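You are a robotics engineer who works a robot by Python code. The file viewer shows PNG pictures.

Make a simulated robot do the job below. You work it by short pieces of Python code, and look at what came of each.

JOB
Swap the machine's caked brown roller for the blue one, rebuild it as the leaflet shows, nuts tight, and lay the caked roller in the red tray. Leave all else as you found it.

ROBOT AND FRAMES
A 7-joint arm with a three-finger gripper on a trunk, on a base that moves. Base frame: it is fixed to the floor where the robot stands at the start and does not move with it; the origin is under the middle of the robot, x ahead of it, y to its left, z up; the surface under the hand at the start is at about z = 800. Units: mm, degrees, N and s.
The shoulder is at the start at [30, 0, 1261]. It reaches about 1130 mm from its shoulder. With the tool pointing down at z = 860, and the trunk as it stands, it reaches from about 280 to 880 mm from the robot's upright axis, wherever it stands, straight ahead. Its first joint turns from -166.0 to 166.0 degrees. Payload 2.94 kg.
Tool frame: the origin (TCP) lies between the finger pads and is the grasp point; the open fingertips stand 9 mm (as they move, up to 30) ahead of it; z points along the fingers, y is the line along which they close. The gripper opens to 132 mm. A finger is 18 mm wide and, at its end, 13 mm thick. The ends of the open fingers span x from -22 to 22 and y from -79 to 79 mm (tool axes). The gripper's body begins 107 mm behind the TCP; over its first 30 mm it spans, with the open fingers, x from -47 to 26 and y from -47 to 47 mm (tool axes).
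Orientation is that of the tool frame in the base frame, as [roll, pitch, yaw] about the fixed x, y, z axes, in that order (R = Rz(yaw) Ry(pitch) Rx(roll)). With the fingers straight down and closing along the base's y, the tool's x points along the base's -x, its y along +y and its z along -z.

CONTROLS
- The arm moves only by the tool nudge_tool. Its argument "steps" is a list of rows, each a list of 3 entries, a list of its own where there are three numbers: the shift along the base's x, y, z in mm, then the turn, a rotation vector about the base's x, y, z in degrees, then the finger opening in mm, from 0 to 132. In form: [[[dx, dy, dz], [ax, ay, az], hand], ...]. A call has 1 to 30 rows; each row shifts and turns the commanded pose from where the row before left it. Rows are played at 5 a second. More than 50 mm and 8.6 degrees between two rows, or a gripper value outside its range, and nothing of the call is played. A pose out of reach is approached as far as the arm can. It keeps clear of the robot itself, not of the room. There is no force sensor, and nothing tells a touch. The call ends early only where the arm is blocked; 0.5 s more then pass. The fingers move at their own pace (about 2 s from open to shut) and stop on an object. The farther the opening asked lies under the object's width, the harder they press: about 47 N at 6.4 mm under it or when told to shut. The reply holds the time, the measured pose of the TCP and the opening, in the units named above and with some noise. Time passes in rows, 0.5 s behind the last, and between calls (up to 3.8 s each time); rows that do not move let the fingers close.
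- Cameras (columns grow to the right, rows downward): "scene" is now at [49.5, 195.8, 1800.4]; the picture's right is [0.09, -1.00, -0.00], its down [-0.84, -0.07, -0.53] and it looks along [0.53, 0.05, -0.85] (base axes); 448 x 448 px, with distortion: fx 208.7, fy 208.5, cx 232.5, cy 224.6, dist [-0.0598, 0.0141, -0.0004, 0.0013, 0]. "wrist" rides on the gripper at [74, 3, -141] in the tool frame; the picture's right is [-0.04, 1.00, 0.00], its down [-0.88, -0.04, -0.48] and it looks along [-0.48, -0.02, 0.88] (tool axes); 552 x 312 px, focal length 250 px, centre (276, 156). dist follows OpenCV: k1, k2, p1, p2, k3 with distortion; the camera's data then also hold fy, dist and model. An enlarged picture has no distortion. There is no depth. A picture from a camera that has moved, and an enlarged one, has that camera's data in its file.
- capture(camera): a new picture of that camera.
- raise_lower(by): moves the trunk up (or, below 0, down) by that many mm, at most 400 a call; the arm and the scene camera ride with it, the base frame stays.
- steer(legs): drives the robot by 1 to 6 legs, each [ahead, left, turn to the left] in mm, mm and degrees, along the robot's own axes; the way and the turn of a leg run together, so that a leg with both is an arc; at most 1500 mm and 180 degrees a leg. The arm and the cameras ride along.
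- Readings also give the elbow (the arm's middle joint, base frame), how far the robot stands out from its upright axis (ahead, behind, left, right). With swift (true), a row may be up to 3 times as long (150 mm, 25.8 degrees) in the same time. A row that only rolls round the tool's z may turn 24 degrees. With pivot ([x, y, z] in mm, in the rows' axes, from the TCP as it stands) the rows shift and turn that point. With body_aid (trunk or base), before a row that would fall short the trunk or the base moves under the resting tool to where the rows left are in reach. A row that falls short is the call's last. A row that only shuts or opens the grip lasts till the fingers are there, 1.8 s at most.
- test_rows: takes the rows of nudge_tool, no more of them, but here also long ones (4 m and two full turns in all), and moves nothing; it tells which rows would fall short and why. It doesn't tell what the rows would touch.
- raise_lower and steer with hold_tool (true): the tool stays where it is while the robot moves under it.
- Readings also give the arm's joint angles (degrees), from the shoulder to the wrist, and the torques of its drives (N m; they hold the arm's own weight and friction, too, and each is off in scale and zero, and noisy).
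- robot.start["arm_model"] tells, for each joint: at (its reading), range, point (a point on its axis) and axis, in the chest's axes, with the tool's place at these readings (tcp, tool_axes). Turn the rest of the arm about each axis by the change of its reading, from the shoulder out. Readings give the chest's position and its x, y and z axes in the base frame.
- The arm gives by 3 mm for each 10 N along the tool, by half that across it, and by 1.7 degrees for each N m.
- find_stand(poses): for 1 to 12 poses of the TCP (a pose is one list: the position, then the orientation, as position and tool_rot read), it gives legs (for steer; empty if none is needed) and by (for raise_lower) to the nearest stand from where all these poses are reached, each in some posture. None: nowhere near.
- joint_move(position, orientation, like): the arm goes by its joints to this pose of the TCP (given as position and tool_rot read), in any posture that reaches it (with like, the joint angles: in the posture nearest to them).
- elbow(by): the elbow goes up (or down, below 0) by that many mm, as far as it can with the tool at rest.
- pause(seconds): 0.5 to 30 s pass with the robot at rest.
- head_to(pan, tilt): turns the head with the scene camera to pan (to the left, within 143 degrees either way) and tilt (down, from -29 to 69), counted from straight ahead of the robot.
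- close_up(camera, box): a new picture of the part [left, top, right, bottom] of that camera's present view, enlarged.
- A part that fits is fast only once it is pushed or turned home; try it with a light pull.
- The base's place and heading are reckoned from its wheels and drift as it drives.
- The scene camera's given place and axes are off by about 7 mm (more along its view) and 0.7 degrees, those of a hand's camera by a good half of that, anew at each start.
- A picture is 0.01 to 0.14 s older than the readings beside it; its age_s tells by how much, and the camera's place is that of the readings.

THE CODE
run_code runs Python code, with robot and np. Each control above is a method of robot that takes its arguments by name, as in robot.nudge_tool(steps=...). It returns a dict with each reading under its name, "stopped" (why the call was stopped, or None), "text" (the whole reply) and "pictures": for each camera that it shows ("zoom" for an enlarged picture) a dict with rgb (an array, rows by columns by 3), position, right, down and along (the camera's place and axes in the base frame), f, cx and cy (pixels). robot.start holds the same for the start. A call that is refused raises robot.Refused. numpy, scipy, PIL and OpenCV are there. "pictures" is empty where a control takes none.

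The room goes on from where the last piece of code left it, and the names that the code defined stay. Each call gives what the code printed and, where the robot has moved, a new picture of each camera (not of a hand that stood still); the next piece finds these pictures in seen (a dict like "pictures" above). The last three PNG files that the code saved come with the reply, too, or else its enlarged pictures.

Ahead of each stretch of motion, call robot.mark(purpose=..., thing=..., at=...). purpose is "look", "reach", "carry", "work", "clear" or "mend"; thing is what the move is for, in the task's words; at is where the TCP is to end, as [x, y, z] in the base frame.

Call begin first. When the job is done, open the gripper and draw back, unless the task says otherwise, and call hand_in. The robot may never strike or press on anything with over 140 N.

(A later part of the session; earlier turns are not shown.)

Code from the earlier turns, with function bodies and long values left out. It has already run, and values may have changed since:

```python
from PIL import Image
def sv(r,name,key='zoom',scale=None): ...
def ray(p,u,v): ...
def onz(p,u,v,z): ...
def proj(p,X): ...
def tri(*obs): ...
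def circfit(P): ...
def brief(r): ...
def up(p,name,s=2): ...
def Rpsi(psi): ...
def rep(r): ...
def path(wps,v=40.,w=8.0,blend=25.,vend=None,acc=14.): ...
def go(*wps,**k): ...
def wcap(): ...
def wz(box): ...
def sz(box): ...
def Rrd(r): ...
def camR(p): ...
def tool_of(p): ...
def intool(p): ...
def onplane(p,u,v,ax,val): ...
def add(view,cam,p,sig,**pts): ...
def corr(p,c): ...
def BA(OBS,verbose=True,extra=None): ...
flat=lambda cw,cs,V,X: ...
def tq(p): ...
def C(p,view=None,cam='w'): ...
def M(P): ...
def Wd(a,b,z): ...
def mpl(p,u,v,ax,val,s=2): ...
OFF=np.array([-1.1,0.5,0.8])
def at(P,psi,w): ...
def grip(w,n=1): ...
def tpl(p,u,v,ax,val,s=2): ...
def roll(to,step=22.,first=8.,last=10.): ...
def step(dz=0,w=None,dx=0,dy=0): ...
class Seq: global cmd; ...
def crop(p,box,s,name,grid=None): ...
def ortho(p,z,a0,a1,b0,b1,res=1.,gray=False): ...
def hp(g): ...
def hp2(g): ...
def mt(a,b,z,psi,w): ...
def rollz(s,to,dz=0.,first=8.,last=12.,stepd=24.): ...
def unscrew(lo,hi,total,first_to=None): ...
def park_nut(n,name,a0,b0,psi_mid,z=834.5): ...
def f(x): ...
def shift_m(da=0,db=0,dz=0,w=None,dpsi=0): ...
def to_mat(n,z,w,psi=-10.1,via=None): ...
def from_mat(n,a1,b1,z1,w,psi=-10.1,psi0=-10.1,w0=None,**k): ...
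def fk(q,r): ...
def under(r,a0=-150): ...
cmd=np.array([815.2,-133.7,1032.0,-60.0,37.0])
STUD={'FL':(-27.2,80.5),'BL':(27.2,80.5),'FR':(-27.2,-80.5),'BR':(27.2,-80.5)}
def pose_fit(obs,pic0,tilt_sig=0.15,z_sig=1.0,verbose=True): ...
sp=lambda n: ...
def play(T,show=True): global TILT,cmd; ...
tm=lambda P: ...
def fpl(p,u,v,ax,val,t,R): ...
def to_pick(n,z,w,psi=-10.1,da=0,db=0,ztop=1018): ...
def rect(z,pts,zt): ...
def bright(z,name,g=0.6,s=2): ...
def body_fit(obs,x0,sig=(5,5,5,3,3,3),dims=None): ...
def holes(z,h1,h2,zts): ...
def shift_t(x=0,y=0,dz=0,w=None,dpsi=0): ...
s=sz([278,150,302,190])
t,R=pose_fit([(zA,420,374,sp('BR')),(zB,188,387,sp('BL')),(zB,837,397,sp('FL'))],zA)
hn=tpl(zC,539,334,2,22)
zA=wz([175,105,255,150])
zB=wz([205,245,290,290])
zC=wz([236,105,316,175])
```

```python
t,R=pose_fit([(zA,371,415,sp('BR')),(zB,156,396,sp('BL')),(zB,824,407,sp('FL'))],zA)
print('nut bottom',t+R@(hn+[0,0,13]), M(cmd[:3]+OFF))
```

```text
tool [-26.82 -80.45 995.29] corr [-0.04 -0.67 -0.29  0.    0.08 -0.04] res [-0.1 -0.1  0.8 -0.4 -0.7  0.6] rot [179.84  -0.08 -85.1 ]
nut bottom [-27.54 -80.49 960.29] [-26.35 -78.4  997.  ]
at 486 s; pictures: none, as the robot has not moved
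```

```python
r=go(shift_m(0.1,-0.1,-5.3),v=2,acc=2,vend=1.5)
zA=wz([175,105,255,150]); bright(zA,'a.png',.7)
zB=wz([205,245,290,290]); bright(zB,'b.png',.7)
zC=wz([236,105,316,175]); bright(zC,'c.png',.7)
```

```text
t 486.4 pos [822.2  32.1 992.6] err [-0.5 -2.   1.7] rot [179.8, 0.0, -95.4] psi err -0.4 w 24.1 
   q [-2.5, 24.0, 16.7, 65.3, 0.1, 73.8, -82.1] tau [-1.31, -28.92, -23.88, -13.61, 0.4, 0.92, -0.2] elbow [408.4, 11.4, 1337.6]
at 486 s; pictures: scene, wrist, a.png, b.png, c.png
```

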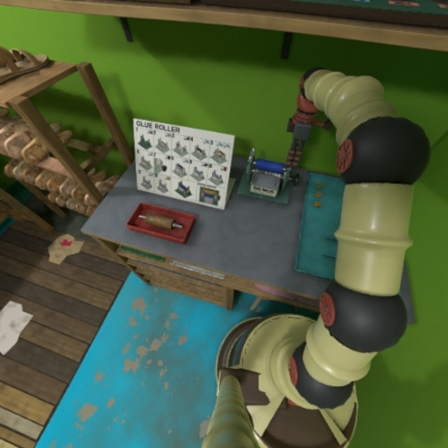

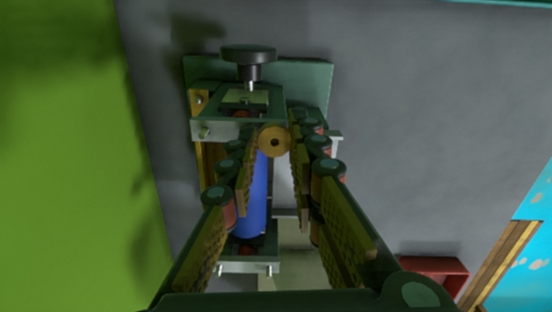

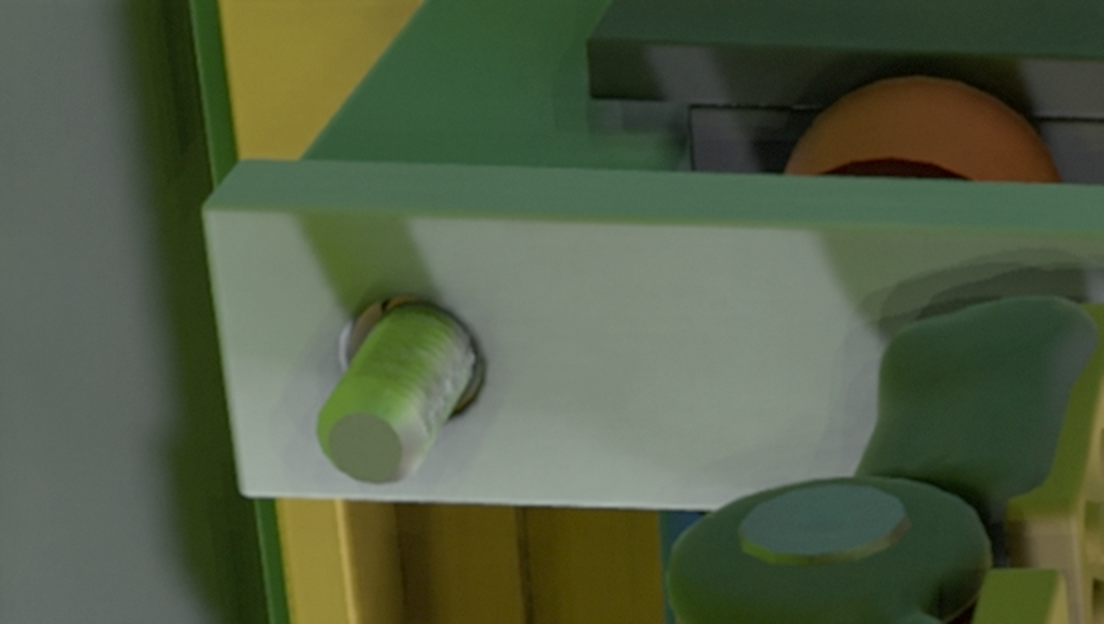

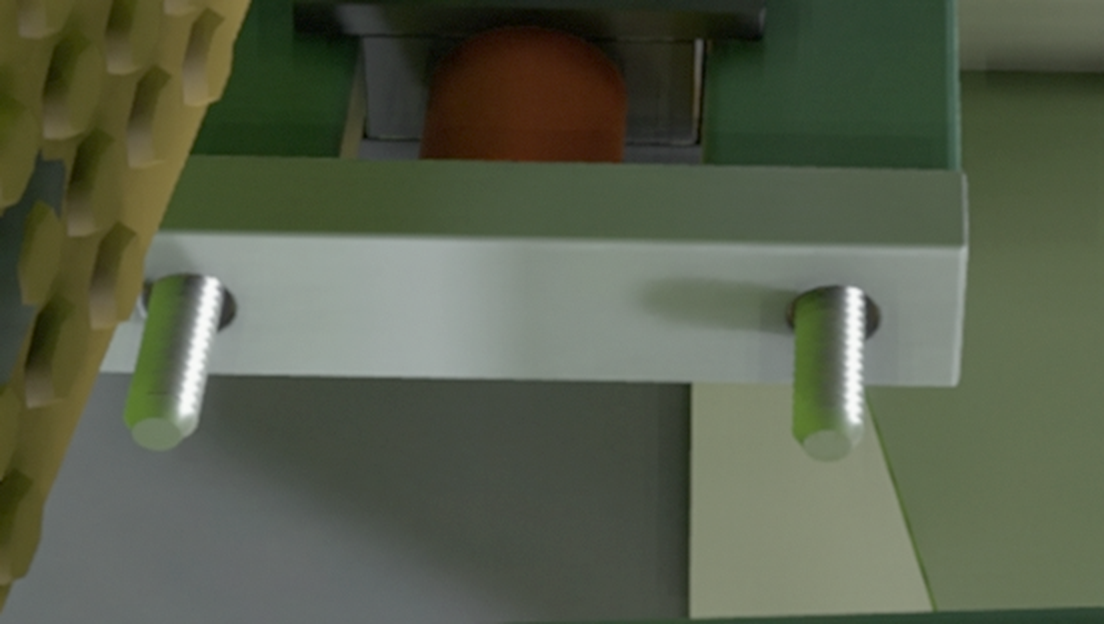

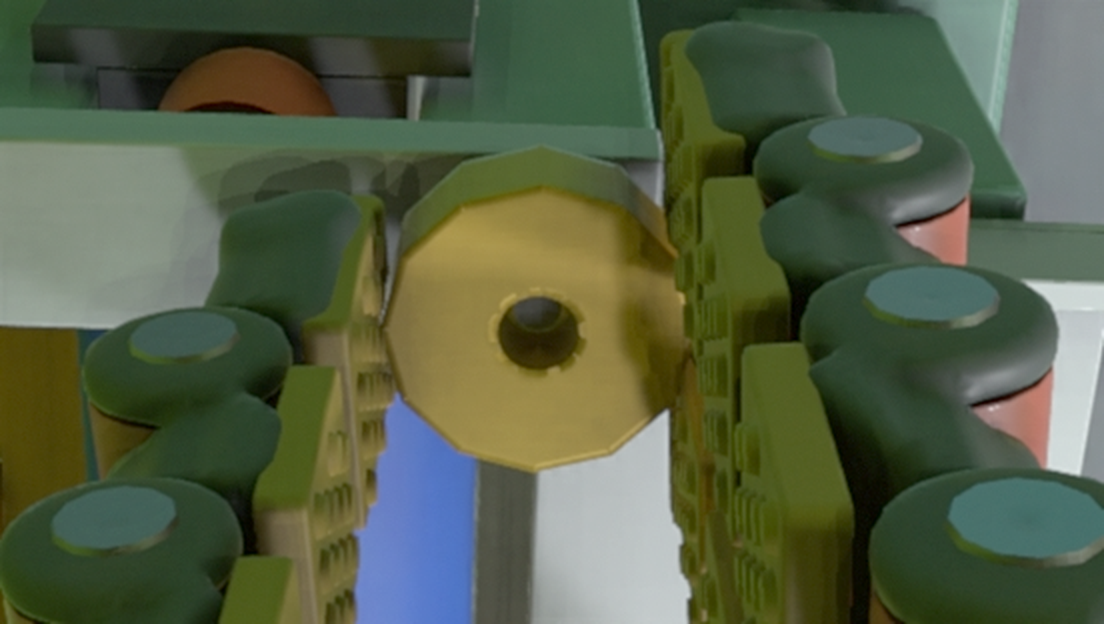

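```python
t,R=pose_fit([(zA,365,448,sp('BR')),(zB,156,434,sp('BL')),(zB,827,444,sp('FL'))],zA)
print('nut top',t+R@hn, M(cmd[:3]+OFF))
robot.mark(purpose="work",thing="nut (front right)",at=[float(x) for x in shift_m(dz=-4)[:3]])
r=Seq().rollz(-165,dz=-0.2,first=6).play()
w=wcap(); up(w,'a.png')
zC=wz([236,105,316,175]); bright(zC,'c.png',.7)
```

```text
tool [-26.54 -81.14 992.64] corr [ 0.22  0.08 -0.43 -0.05  0.08  0.01] res [-0.1  0.   0.2 -0.6 -0.1  0.5] rot [179.82  -0.14 -85.15]
nut top [-27.24 -81.18 970.64] [-26.25 -78.5  991.7 ]
t 489.4 pos [820.7  33.7 992.5] err [-2.  -0.4  1.8] rot [179.9, 0.3, 15.0] psi err 0.0 w 24.1 
   q [-2.6, 24.0, 16.8, 65.4, -0.1, 73.7, 167.8] tau [2.95, -28.05, -24.94, -15.12, -0.94, 0.03, -0.33] elbow [408.4, 11.4, 1337.6]
at 489 s; pictures: scene, wrist, a.png, c.png
```

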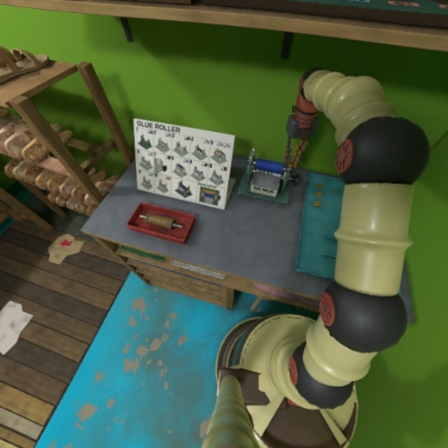

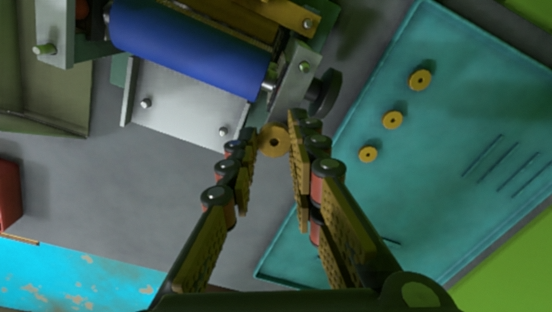

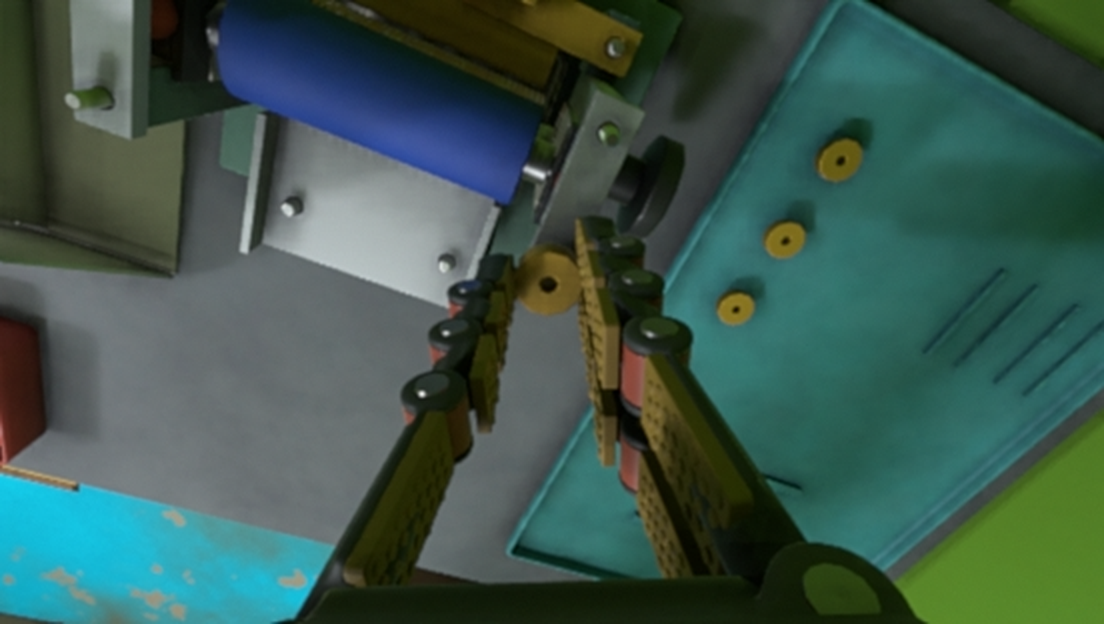

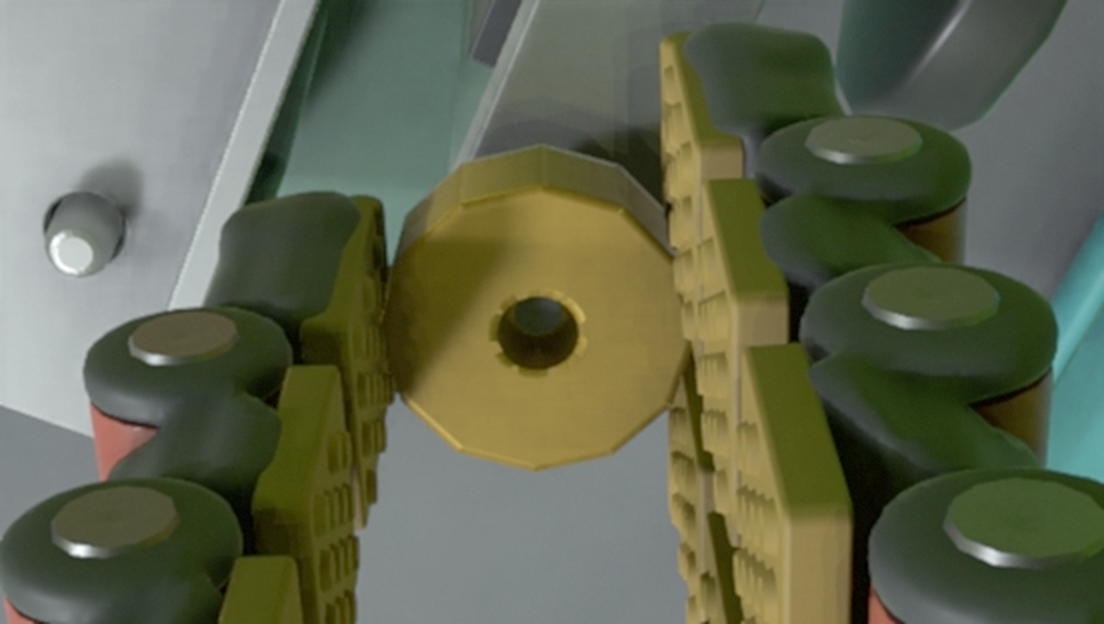

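```python
HZ=[]
def hole(name):
    z=wz([229,116,321,168]); HZ.append(z); return z
def strip(zs,name='a.png'):
    ims=[np.clip((q['rgb'][96:216,216:336]/255.)**.55*255,0,255).astype(np.uint8) for q in zs]
    im=Image.fromarray(np.concatenate(ims,1)); im.resize((im.width*3,im.height*3),Image.LANCZOS).save(name)
hole('1')
def restroke(hi,lo,up_=0.7,dn=-1.6):
    Seq().grip(34).rollz(hi,dz=up_).grip(16).play(show=False)
    return Seq().rollz(lo,dz=dn).play()
r=restroke(165,-165,up_=1.4)
hole('2'); strip(HZ)
```

```text
t 498.7 pos [820.   32.6 990.8] err [-2.7 -1.5  0.3] rot [179.7, 0.5, 14.9] psi err -0.1 w 24.1 
   q [-2.7, 24.2, 16.8, 65.4, -0.4, 73.8, 168.1] tau [1.21, -29.47, -26.81, -16.94, -0.38, -0.88, -0.29] elbow [413.5, 10.9, 1337.9]
at 499 s; pictures: scene, wrist, a.png
```

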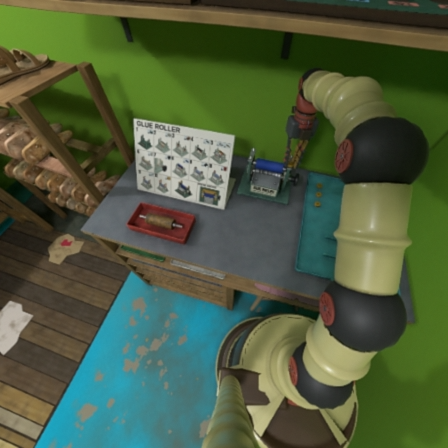

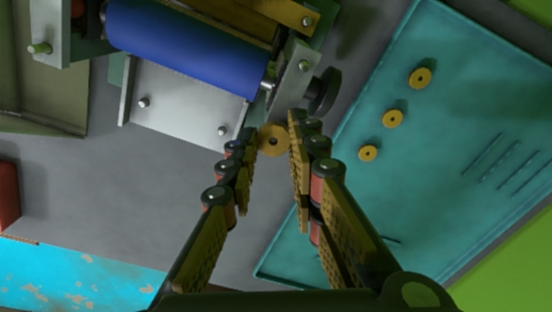

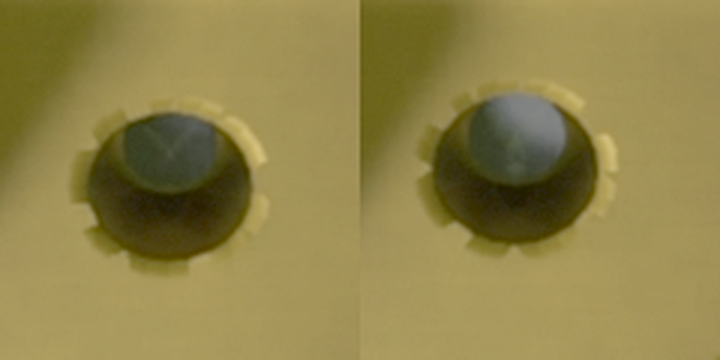

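```python
r=restroke(165,-165,up_=0.4,dn=-1.3); hole('3')
r=restroke(165,-165,up_=0.4,dn=-1.3); hole('4'); strip(HZ)
```

```text
t 508.1 pos [821.5  32.6 989.1] err [-1.2 -1.5 -0.5] rot [179.9, 0.1, 14.7] psi err -0.3 w 24.1 
   q [-2.6, 23.9, 16.9, 65.7, 0.0, 73.2, 167.9] tau [4.05, -29.86, -25.17, -14.58, -1.17, 0.51, -0.27] elbow [406.8, 10.7, 1339.2]
t 517.4 pos [821.6  32.2 987.4] err [-1.1 -1.9 -1.3] rot [179.9, 0.6, 14.7] psi err -0.3 w 24.1 
   q [-2.6, 24.1, 16.9, 65.5, 0.0, 73.6, 168.0] tau [3.95, -31.66, -27.9, -17.25, -1.25, -0.09, -0.26] elbow [409.2, 13.4, 1338.0]
at 517 s; pictures: scene, wrist, a.png
```

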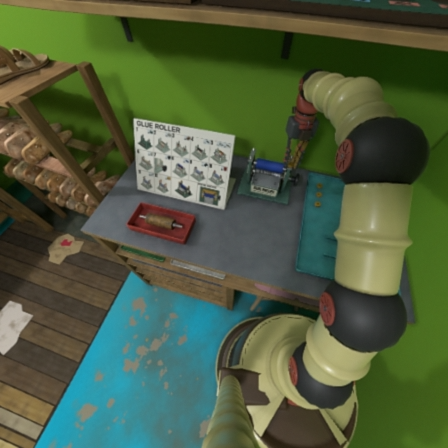

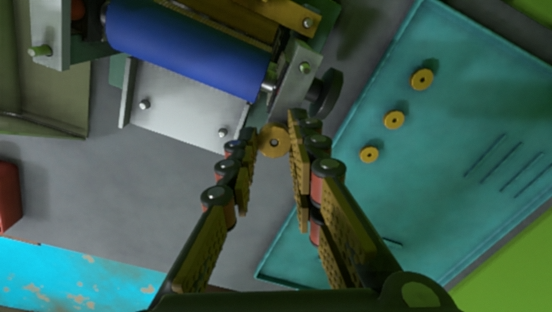

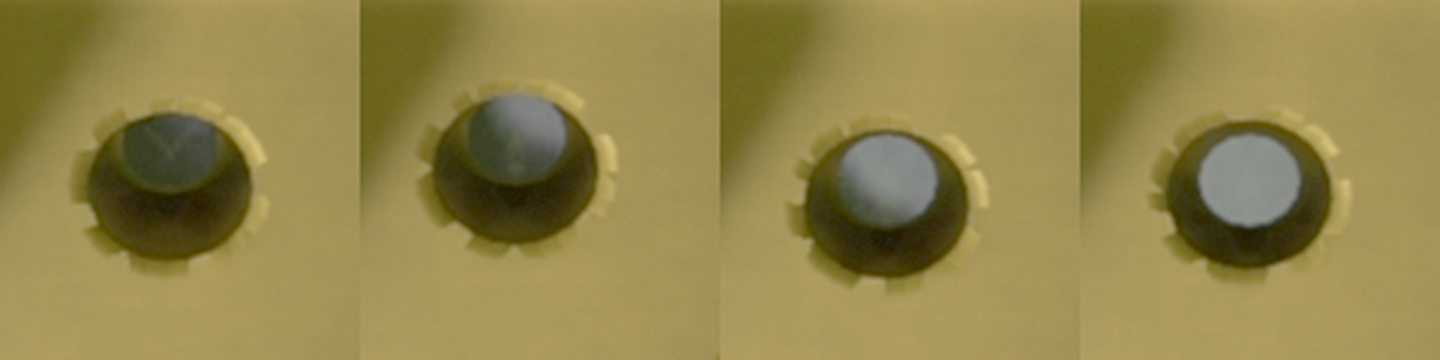

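```python
Seq().grip(34).rollz(165,dz=0.3).grip(16).play(show=False)
r=Seq().rollz(35,dz=-0.8).play()
def t7(r): return r['joint torques'][6], round((r['tool_rot'][2]-180-cmd[3]+180)%360-180,1), r['gripper_width']
for to in (-25,-70,-100,-125,-145,-165):
    if abs(r['joint torques'][6]+0.24)>0.3: break
    r=Seq().rollz(to,first=12,last=10,stepd=16).play(show=False); print(to,t7(r))
hole('5'); strip(HZ[-3:])
zC=wz([236,105,316,175]); bright(zC,'c.png',.7)
```

```text
t 524.8 pos [821.4  31.6 987.4] err [-1.3 -2.5 -0.8] rot [179.6, 0.4, -145.1] psi err -0.1 w 24.1 
   q [-2.4, 23.6, 17.1, 66.1, 0.5, 72.7, -32.4] tau [1.37, -29.15, -24.49, -14.18, -0.34, 1.28, -0.33] elbow [406.3, 10.7, 1343.4]
-25 (-0.19, np.float64(-0.2), 24.1)
-70 (-0.07, np.float64(0.1), 24.1)
-100 (-0.04, np.float64(0.0), 24.1)
-125 (-0.02, np.float64(0.2), 24.1)
-145 (0.02, np.float64(0.4), 24.1)
-165 (0.04, np.float64(0.5), 24.1)
at 530 s; pictures: scene, wrist, a.png, c.png
```

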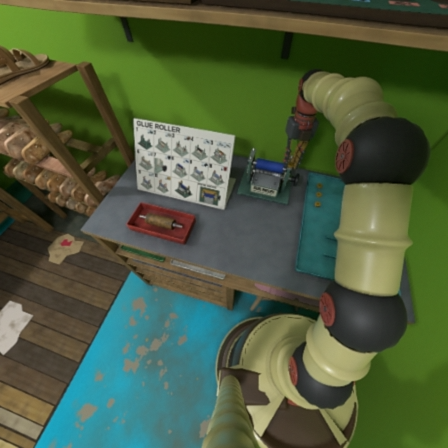

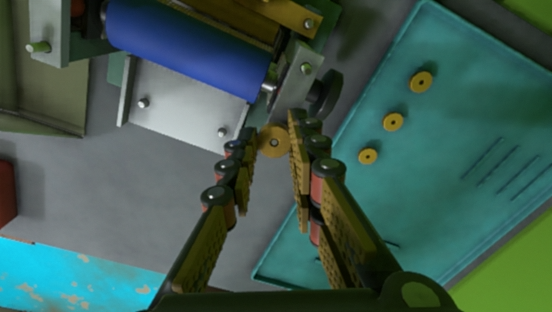

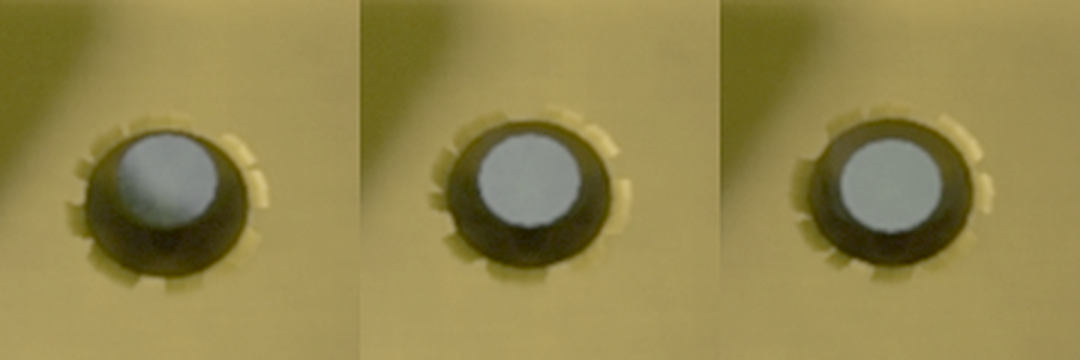

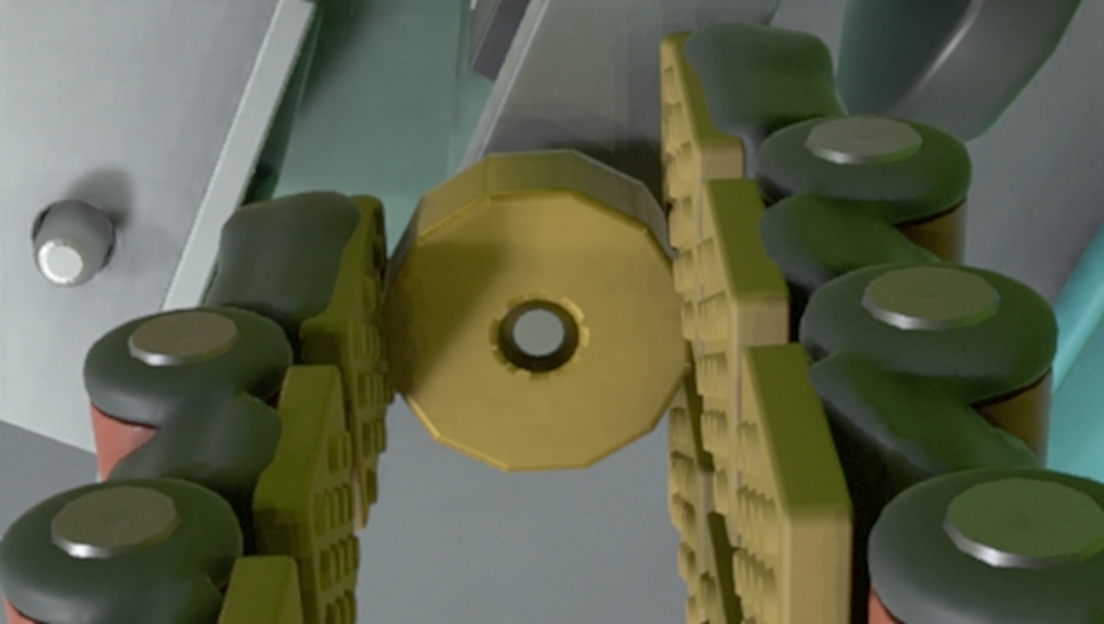

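```python
import cv2
from scipy import ndimage as ndi
def unwrap(z,zt=22):
    q=tq(z);g=z['rgb'].astype(float).mean(2)
    # find hole centre: best dark/bright ring contrast at r=3.3
    best=None
    th=np.radians(np.arange(0,360,6))
    def samp(cx,cy,r,th):
        P=np.stack([cx+r*np.cos(th),cy+r*np.sin(th),np.full_like(th,zt)],1);uv=proj(q,P)
        return ndi.map_coordinates(z['rgb'][:,:,0].astype(float)-z['rgb'][:,:,2],[uv[:,1],uv[:,0]],order=1),ndi.map_coordinates(g,[uv[:,1],uv[:,0]],order=1)
    for cx in np.arange(-2,2,.05):
        for cy in np.arange(-.5,1.6,.05):
            s=(samp(cx,cy,3.4,th)[0]-samp(cx,cy,3.05,th)[0]).mean()
            if best is None or s>best[0]: best=(s,cx,cy)
    _,cx,cy=best
    th=np.radians(np.arange(0,360,.5));rs=np.r_[np.arange(2.8,4.6,.03),np.arange(11.8,13.8,.04)]
    U=np.array([samp(cx,cy,r,th)[1] for r in rs]);return U,(cx,cy)
Us=[]
for z in HZ:
    U,c=unwrap(z);print(np.round(c,2))
    n=60;A=U[:n];A=(A-A[50:].mean(0,keepdims=True))/ (A[50:].mean()) ;B=U[n:];B=(B-B.mean())/B.mean()
    Us.append(np.clip(np.r_[128+A*330,128+B*200,np.zeros((6,720))],0,255))
im=Image.fromarray(np.concatenate(Us,0).astype(np.uint8));im.resize((1440,int(im.height*1.5)),Image.LANCZOS).save('a.png')
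```

```text
[0.05 0.6 ]
[0.85 0.1 ]
[-0.85  0.45]
[-0.4  0.6]
[-0.3  0.7]
at 530 s; pictures: a.png
```

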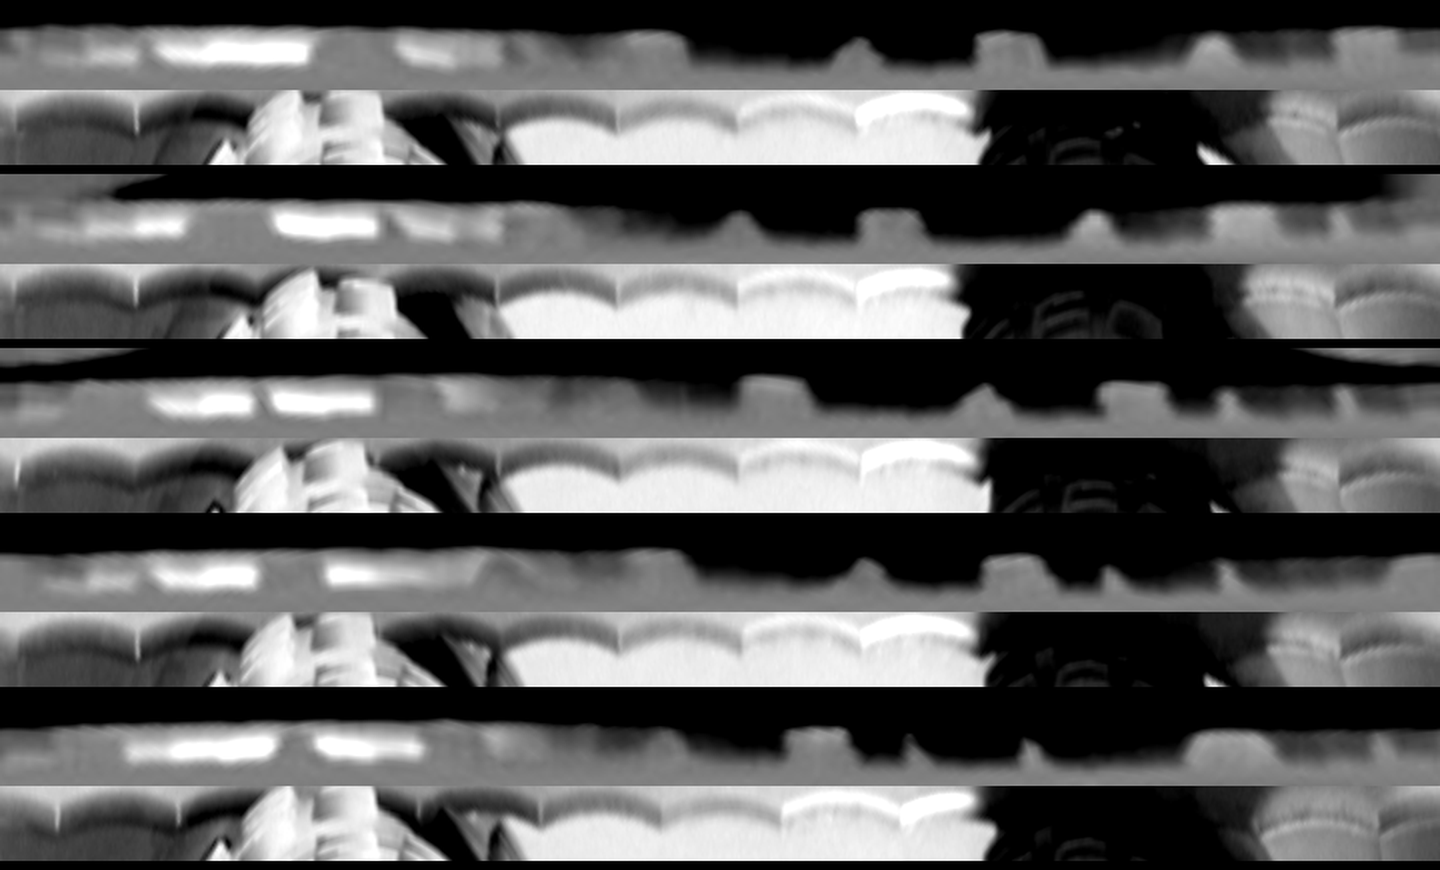

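```python
Seq().grip(34).rollz(-116,dz=0.3).grip(14).play()
hole('6')
for to in (-126,-146):
    r=Seq().rollz(to,first=5,last=8,stepd=8).play(show=False); print(to,t7(r)); hole('7')
def fing(zs,name='a.png'):
    Us=[]
    for z in zs:
        U,c=unwrap(z);print(np.round(c,2),end=' ')
        n=60;A=U[:n];A=(A-A[50:].mean(0,keepdims=True))/ (A[50:].mean()) ;B=U[n:];B=(B-B.mean())/B.mean()
        Us.append(np.clip(np.r_[128+A*330,128+B*200,np.zeros((6,720))],0,255))
    im=Image.fromarray(np.concatenate(Us,0).astype(np.uint8));im.resize((1440,int(im.height*1.5)),Image.LANCZOS).save(name)
fing(HZ[-4:]); strip(HZ[-4:],'b.png')
```

```text
t 533.8 pos [820.8  33.  987.7] err [-1.9 -1.1 -0.8] rot [-179.8, 0.4, 64.3] psi err 0.3 w 24.4 
   q [-2.6, 24.1, 16.9, 65.7, -0.2, 73.4, 118.6] tau [2.31, -30.6, -27.63, -17.35, -0.72, -0.88, -0.25] elbow [408.5, 11.4, 1337.0]
-126 (-0.03, np.float64(0.3), 24.0)
-146 (0.07, np.float64(0.7), 24.0)
[-0.3  0.7] [0.2 0.5] [-0.35  0.55] [-1.5 -0.1]
at 536 s; pictures: scene, wrist, a.png, b.png
```

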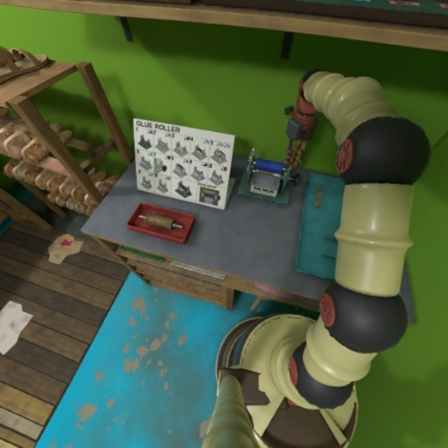

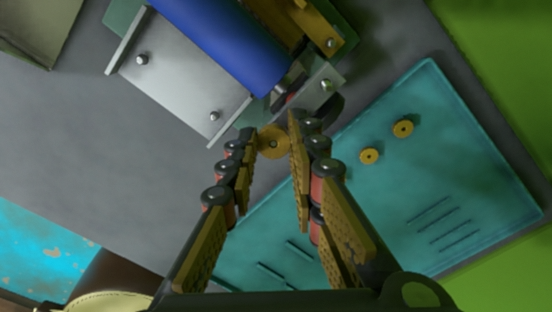

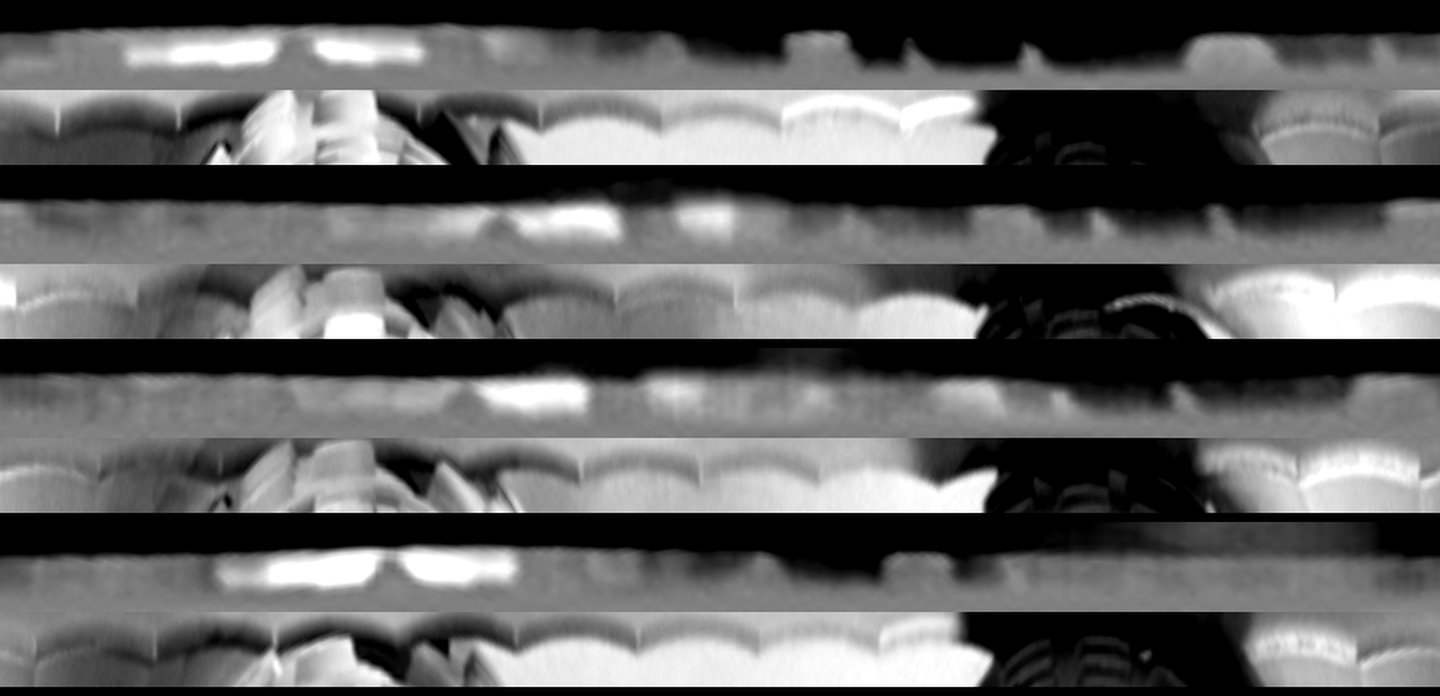

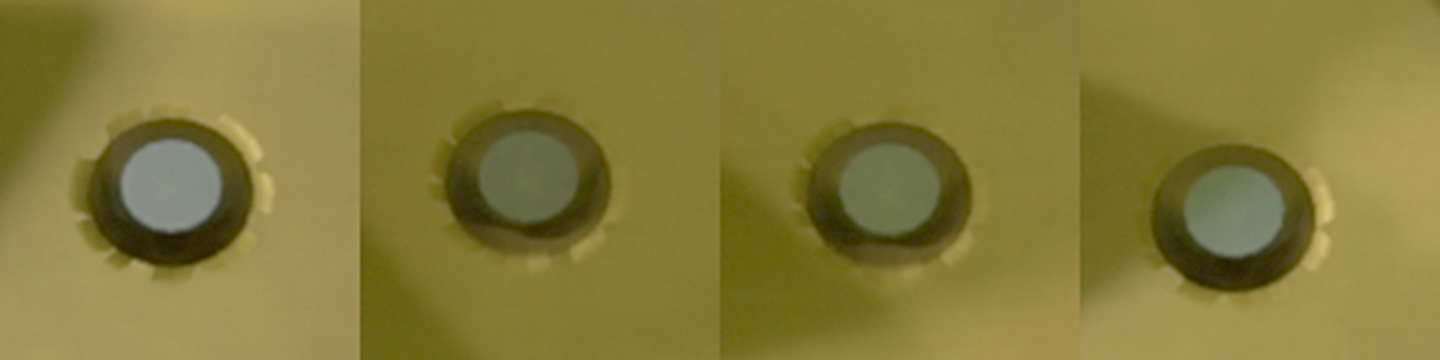

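```python
r=Seq().rollz(-168,first=5,last=8,stepd=8).play(); print(t7(r)); hole('8')
fing(HZ[-2:]); strip(HZ[-2:],'b.png')
```

```text
t 536.7 pos [821.8  32.2 987.5] err [-0.9 -1.9 -1. ] rot [-180.0, 0.2, 13.0] psi err 1.0 w 24.0 
   q [-2.5, 23.7, 17.0, 65.9, 0.1, 73.0, 169.7] tau [3.73, -31.15, -25.7, -14.26, -0.94, 2.13, 0.14] elbow [406.6, 10.7, 1337.2]
(0.14, np.float64(1.0), 24.0)
[-1.5 -0.1] [-1.35 -0.15]
at 537 s; pictures: scene, wrist, a.png, b.png
```

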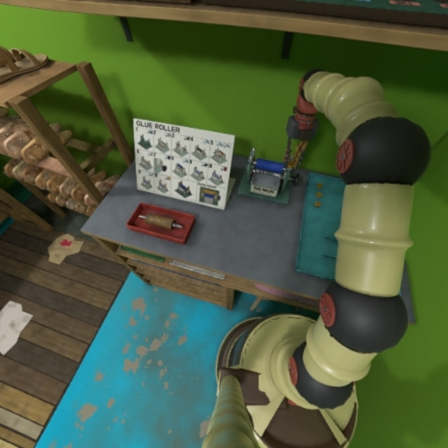

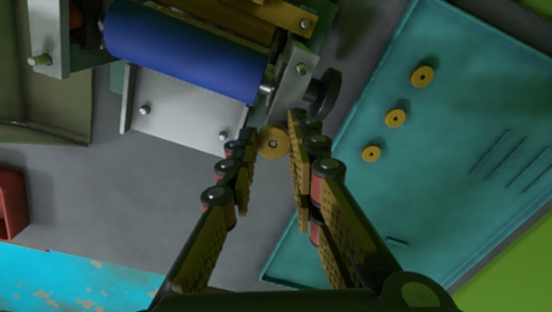

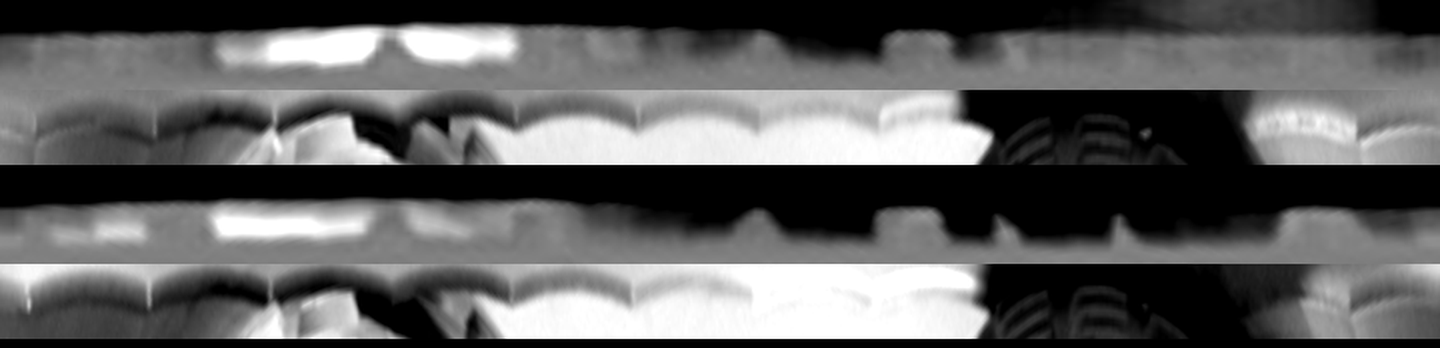

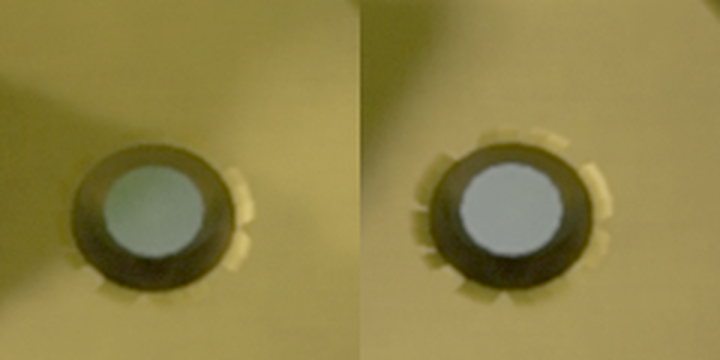

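```python
NUTLOG={'FR':(1576,0.38)}
p=shift_m(dz=20,w=36,dpsi=10)
robot.mark(purpose="clear",thing="nut (front right)",at=[float(x) for x in p[:3]])
r=Seq().grip(36).go(p,acc=7,vend=10).play()
a,b=-60.8,-244
p=mt(a,b,838,20,36)
robot.mark(purpose="reach",thing="nut (back right)",at=[float(x) for x in p[:3]])
r=go(mt(-30,-100,1014,-135,36),mt(-50,-205,1005,-65,36),mt(a,b,915,5,36),mt(a,b,855,20,36),blend=[15,70,35],vend=3,acc=9,w=8.3)
w=wcap(); z=wz([216,85,336,185]); bright(z,'a.png',.8); print(M(tool_of(w)[0]))
s=sz([270,150,302,190]); up(s,'b.png',2)
```

```text
t 538.6 pos [ 821.4   31.9 1008.1] err [-1.3 -2.2 -0.4] rot [179.8, 0.7, 21.9] psi err -0.1 w 36.2 
   q [-2.6, 24.3, 15.7, 64.3, -0.3, 76.0, 160.9] tau [1.48, -29.9, -26.11, -16.08, -0.25, 0.31, -0.28] elbow [406.9, 11.8, 1342.3]
t 544.9 pos [ 757.1 -125.7  852.9] err [-2.5 -3.  -1.3] rot [-179.9, 0.2, -160.5] psi err -0.5 w 36.2 
   q [11.7, 18.8, 27.1, 79.4, 0.2, 54.1, -31.2] tau [0.69, -28.95, -25.61, -14.27, -0.28, 0.32, -0.2] elbow [396.3, -53.6, 1329.8]
[ -63.71 -246.72  853.48]
at 545 s; pictures: scene, wrist, a.png, b.png
```

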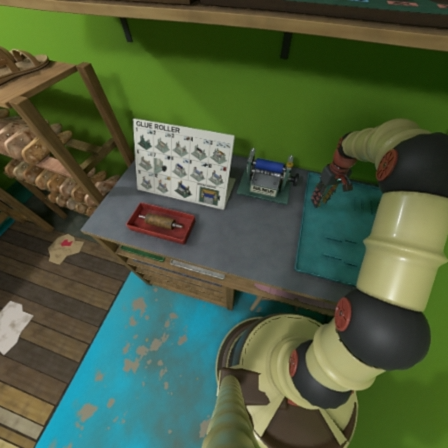

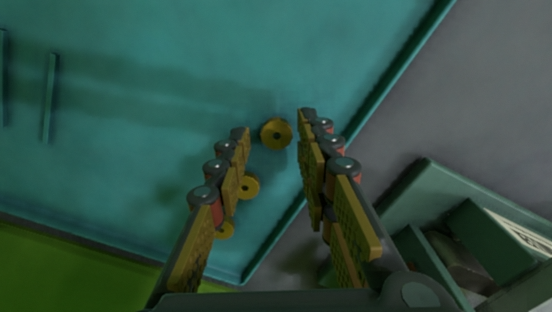

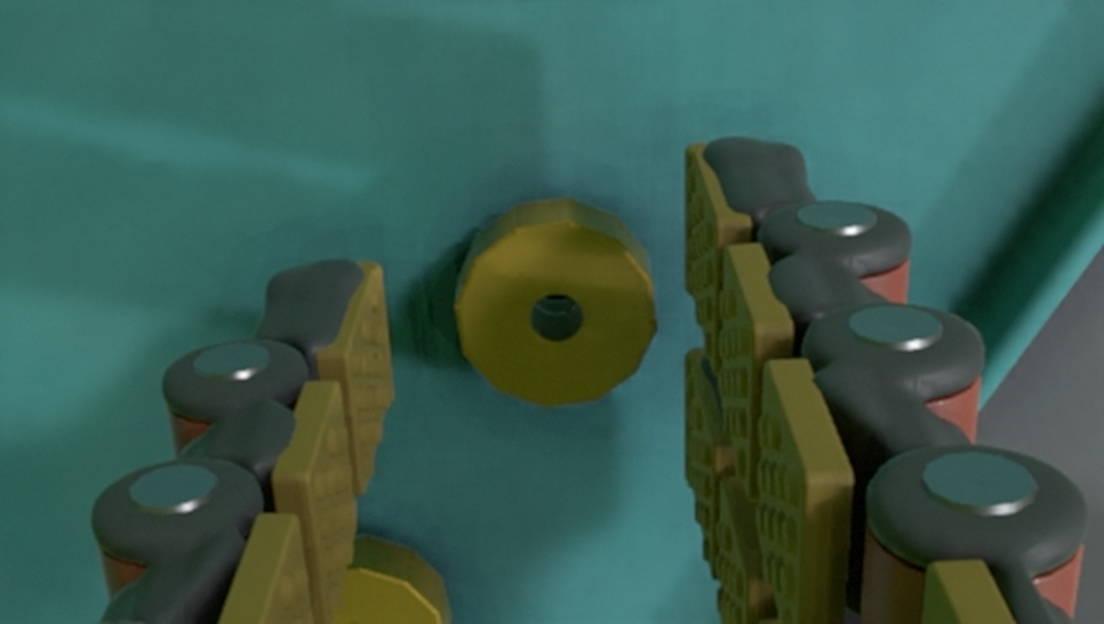

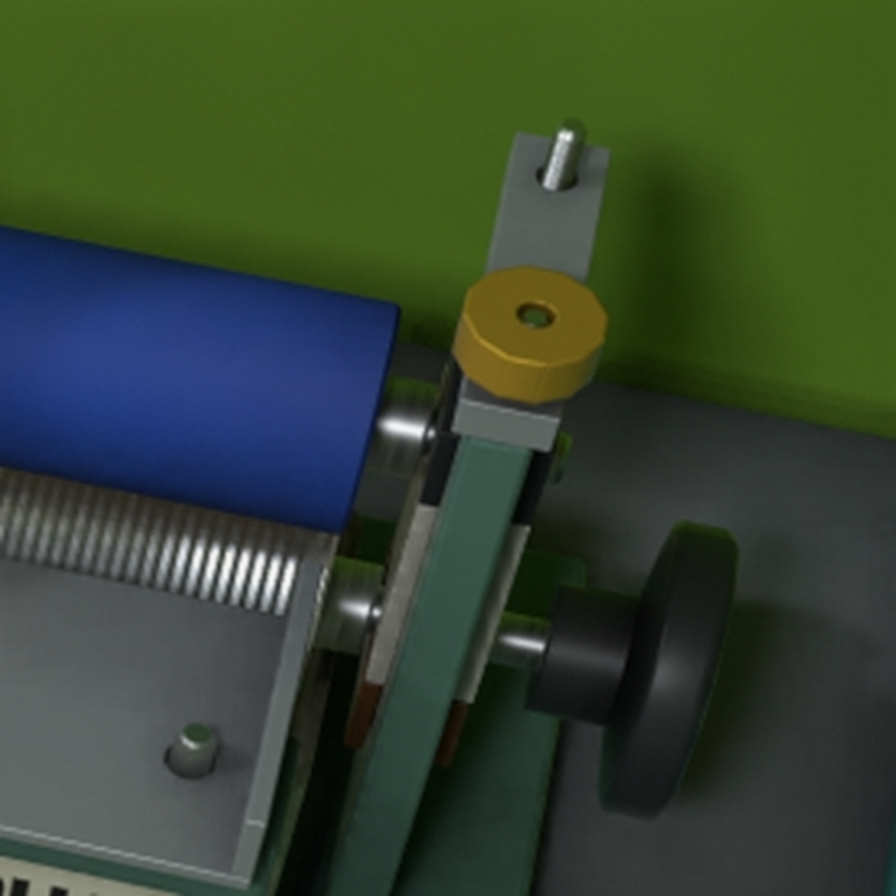

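```python
def nutfit(z,L,Rr,T,B,cen,zt):
    a_,b_,c_,d_=[tpl(z,*q,2,zt) for q in (L,Rr,T,B)];c=tpl(z,*cen,2,zt)
    ang=(np.degrees(np.arctan2((c_-d_)[1],(c_-d_)[0]))+np.degrees(np.arctan2((b_-a_)[1],(b_-a_)[0]))-90)/2
    print('dia',np.linalg.norm(a_-b_).round(2),np.linalg.norm(c_-d_).round(2),'c',c.round(2),'ang',ang.round(1));return c,ang
c,ang=nutfit(z,(455,310),(657,323),(568,221),(547,408),(556,317),39.3)
dpsi=-(ang-3.0)
p=shift_t(c[0],c[1]-0.6,-17.0,dpsi=dpsi)
r=Seq().go(p,v=6,acc=4,vend=2).grip(16).play()
w=wcap(); z=wz([216,85,336,185]); bright(z,'a.png',.8); print(M(tool_of(w)[0]),cmd)
```

```text
dia 25.78 26.12 c [-2.59  2.18 39.3 ] ang 7.5
t 547.6 pos [ 759.6 -123.1  837.2] err [-1.9 -2.7  0. ] rot [179.9, 0.0, -164.5] psi err -0.0 w 24.5 
   q [11.4, 20.2, 27.6, 78.9, 0.2, 52.9, -27.0] tau [1.05, -27.65, -24.9, -13.98, -0.27, 0.22, -0.25] elbow [406.3, -51.1, 1323.4]
[ -60.28 -243.66  836.48] [ 761.53 -120.36  837.2    15.51   16.  ]
at 548 s; pictures: scene, wrist, a.png
```

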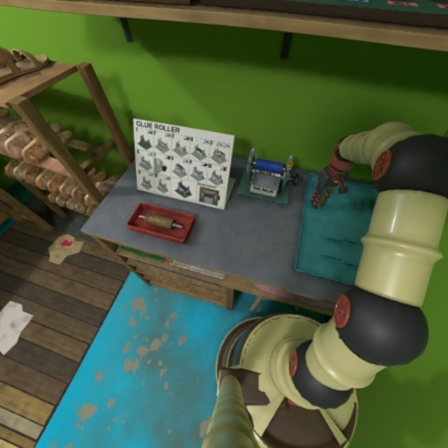

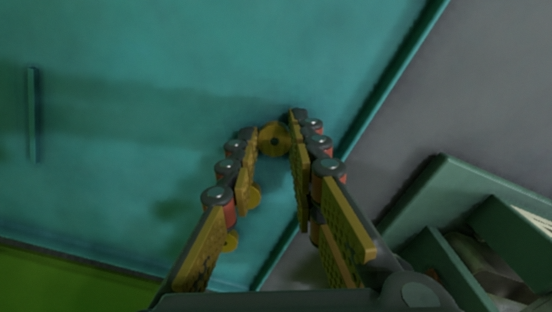

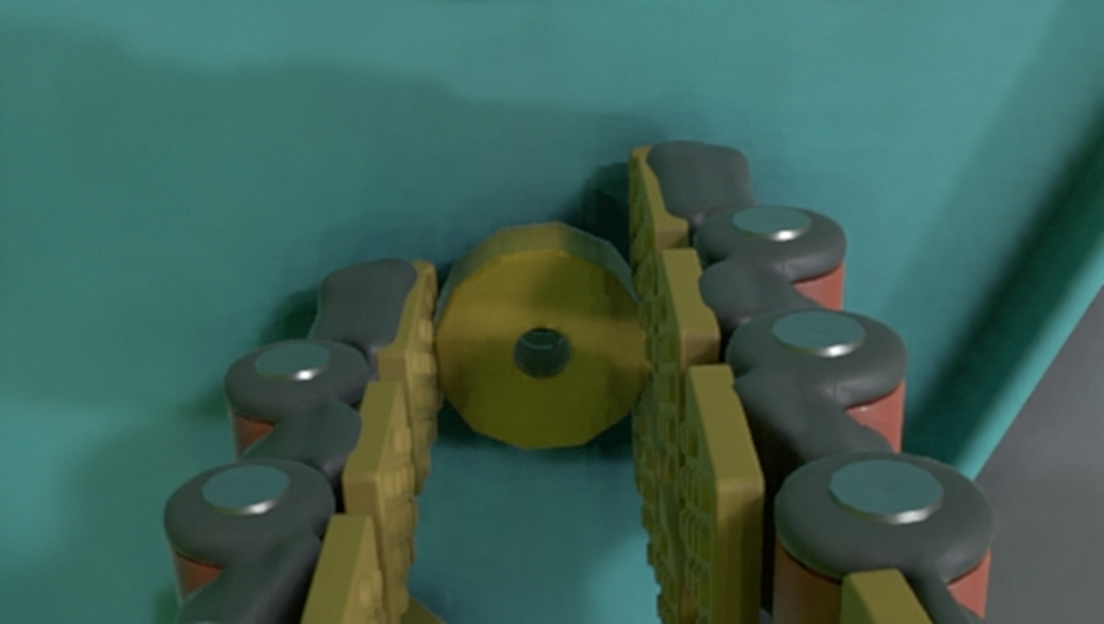

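```python
hn=tpl(z,542,354,2,22.3); print(hn)
def nut_target(n,hn,psi,off):
    q=np.radians(psi+10.1);tx=np.array([-np.cos(q),-np.sin(q)]);ty=np.array([-np.sin(q),np.cos(q)])
    return np.array(STUD[n])-hn[0]*tx-hn[1]*ty-np.array(off)
a1,b1=nut_target('BR',hn,110,(-0.1,-2.1));print(a1,b1)
p=mt(a1,b1,992,110,16)
robot.mark(purpose="carry",thing="nut (back right)",at=[float(x) for x in p[:3]])
m=M(cmd[:3]+OFF);p0=cmd[3]
r=go(mt(m[0],m[1],900,p0+10,16),mt(a1+(m[0]-a1)*.6,-205,1018,65,16),mt(a1,b1,1020,108,16),mt(a1,b1,1004,110,16),blend=[40,60,15],vend=3,acc=9); print(under(r))
w=wcap(); up(w,'a.png')
zC=wz([236,105,316,175]); bright(zC,'b.png',.8)
def studpx(w):
    t,R=tool_of(w);q=tq(w)
    return {n:proj(q,R.T@(Wd(*sp(n))-t)).round(0) for n in STUD}
print(studpx(w))
```

```text
[ 0.4   0.53 22.3 ]
27.558125617249942 -77.78645659404572
t 552.1 pos [ 874.    22.5 1002.9] err [-1.8 -2.9 -0.3] rot [179.7, 0.1, -70.3] psi err -0.3 w 24.5 
   q [-1.6, 34.0, 11.8, 53.8, 0.1, 80.3, -108.0] tau [1.23, -34.93, -27.09, -15.91, -0.19, 0.26, -0.28] elbow [453.6, 9.6, 1303.6]
1305.517194186872
{'FL': array([251., 274.]), 'BL': array([204., 259.]), 'FR': array([332., 162.]), 'BR': array([273., 134.])}
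at 552 s; pictures: scene, wrist, a.png, b.png
```

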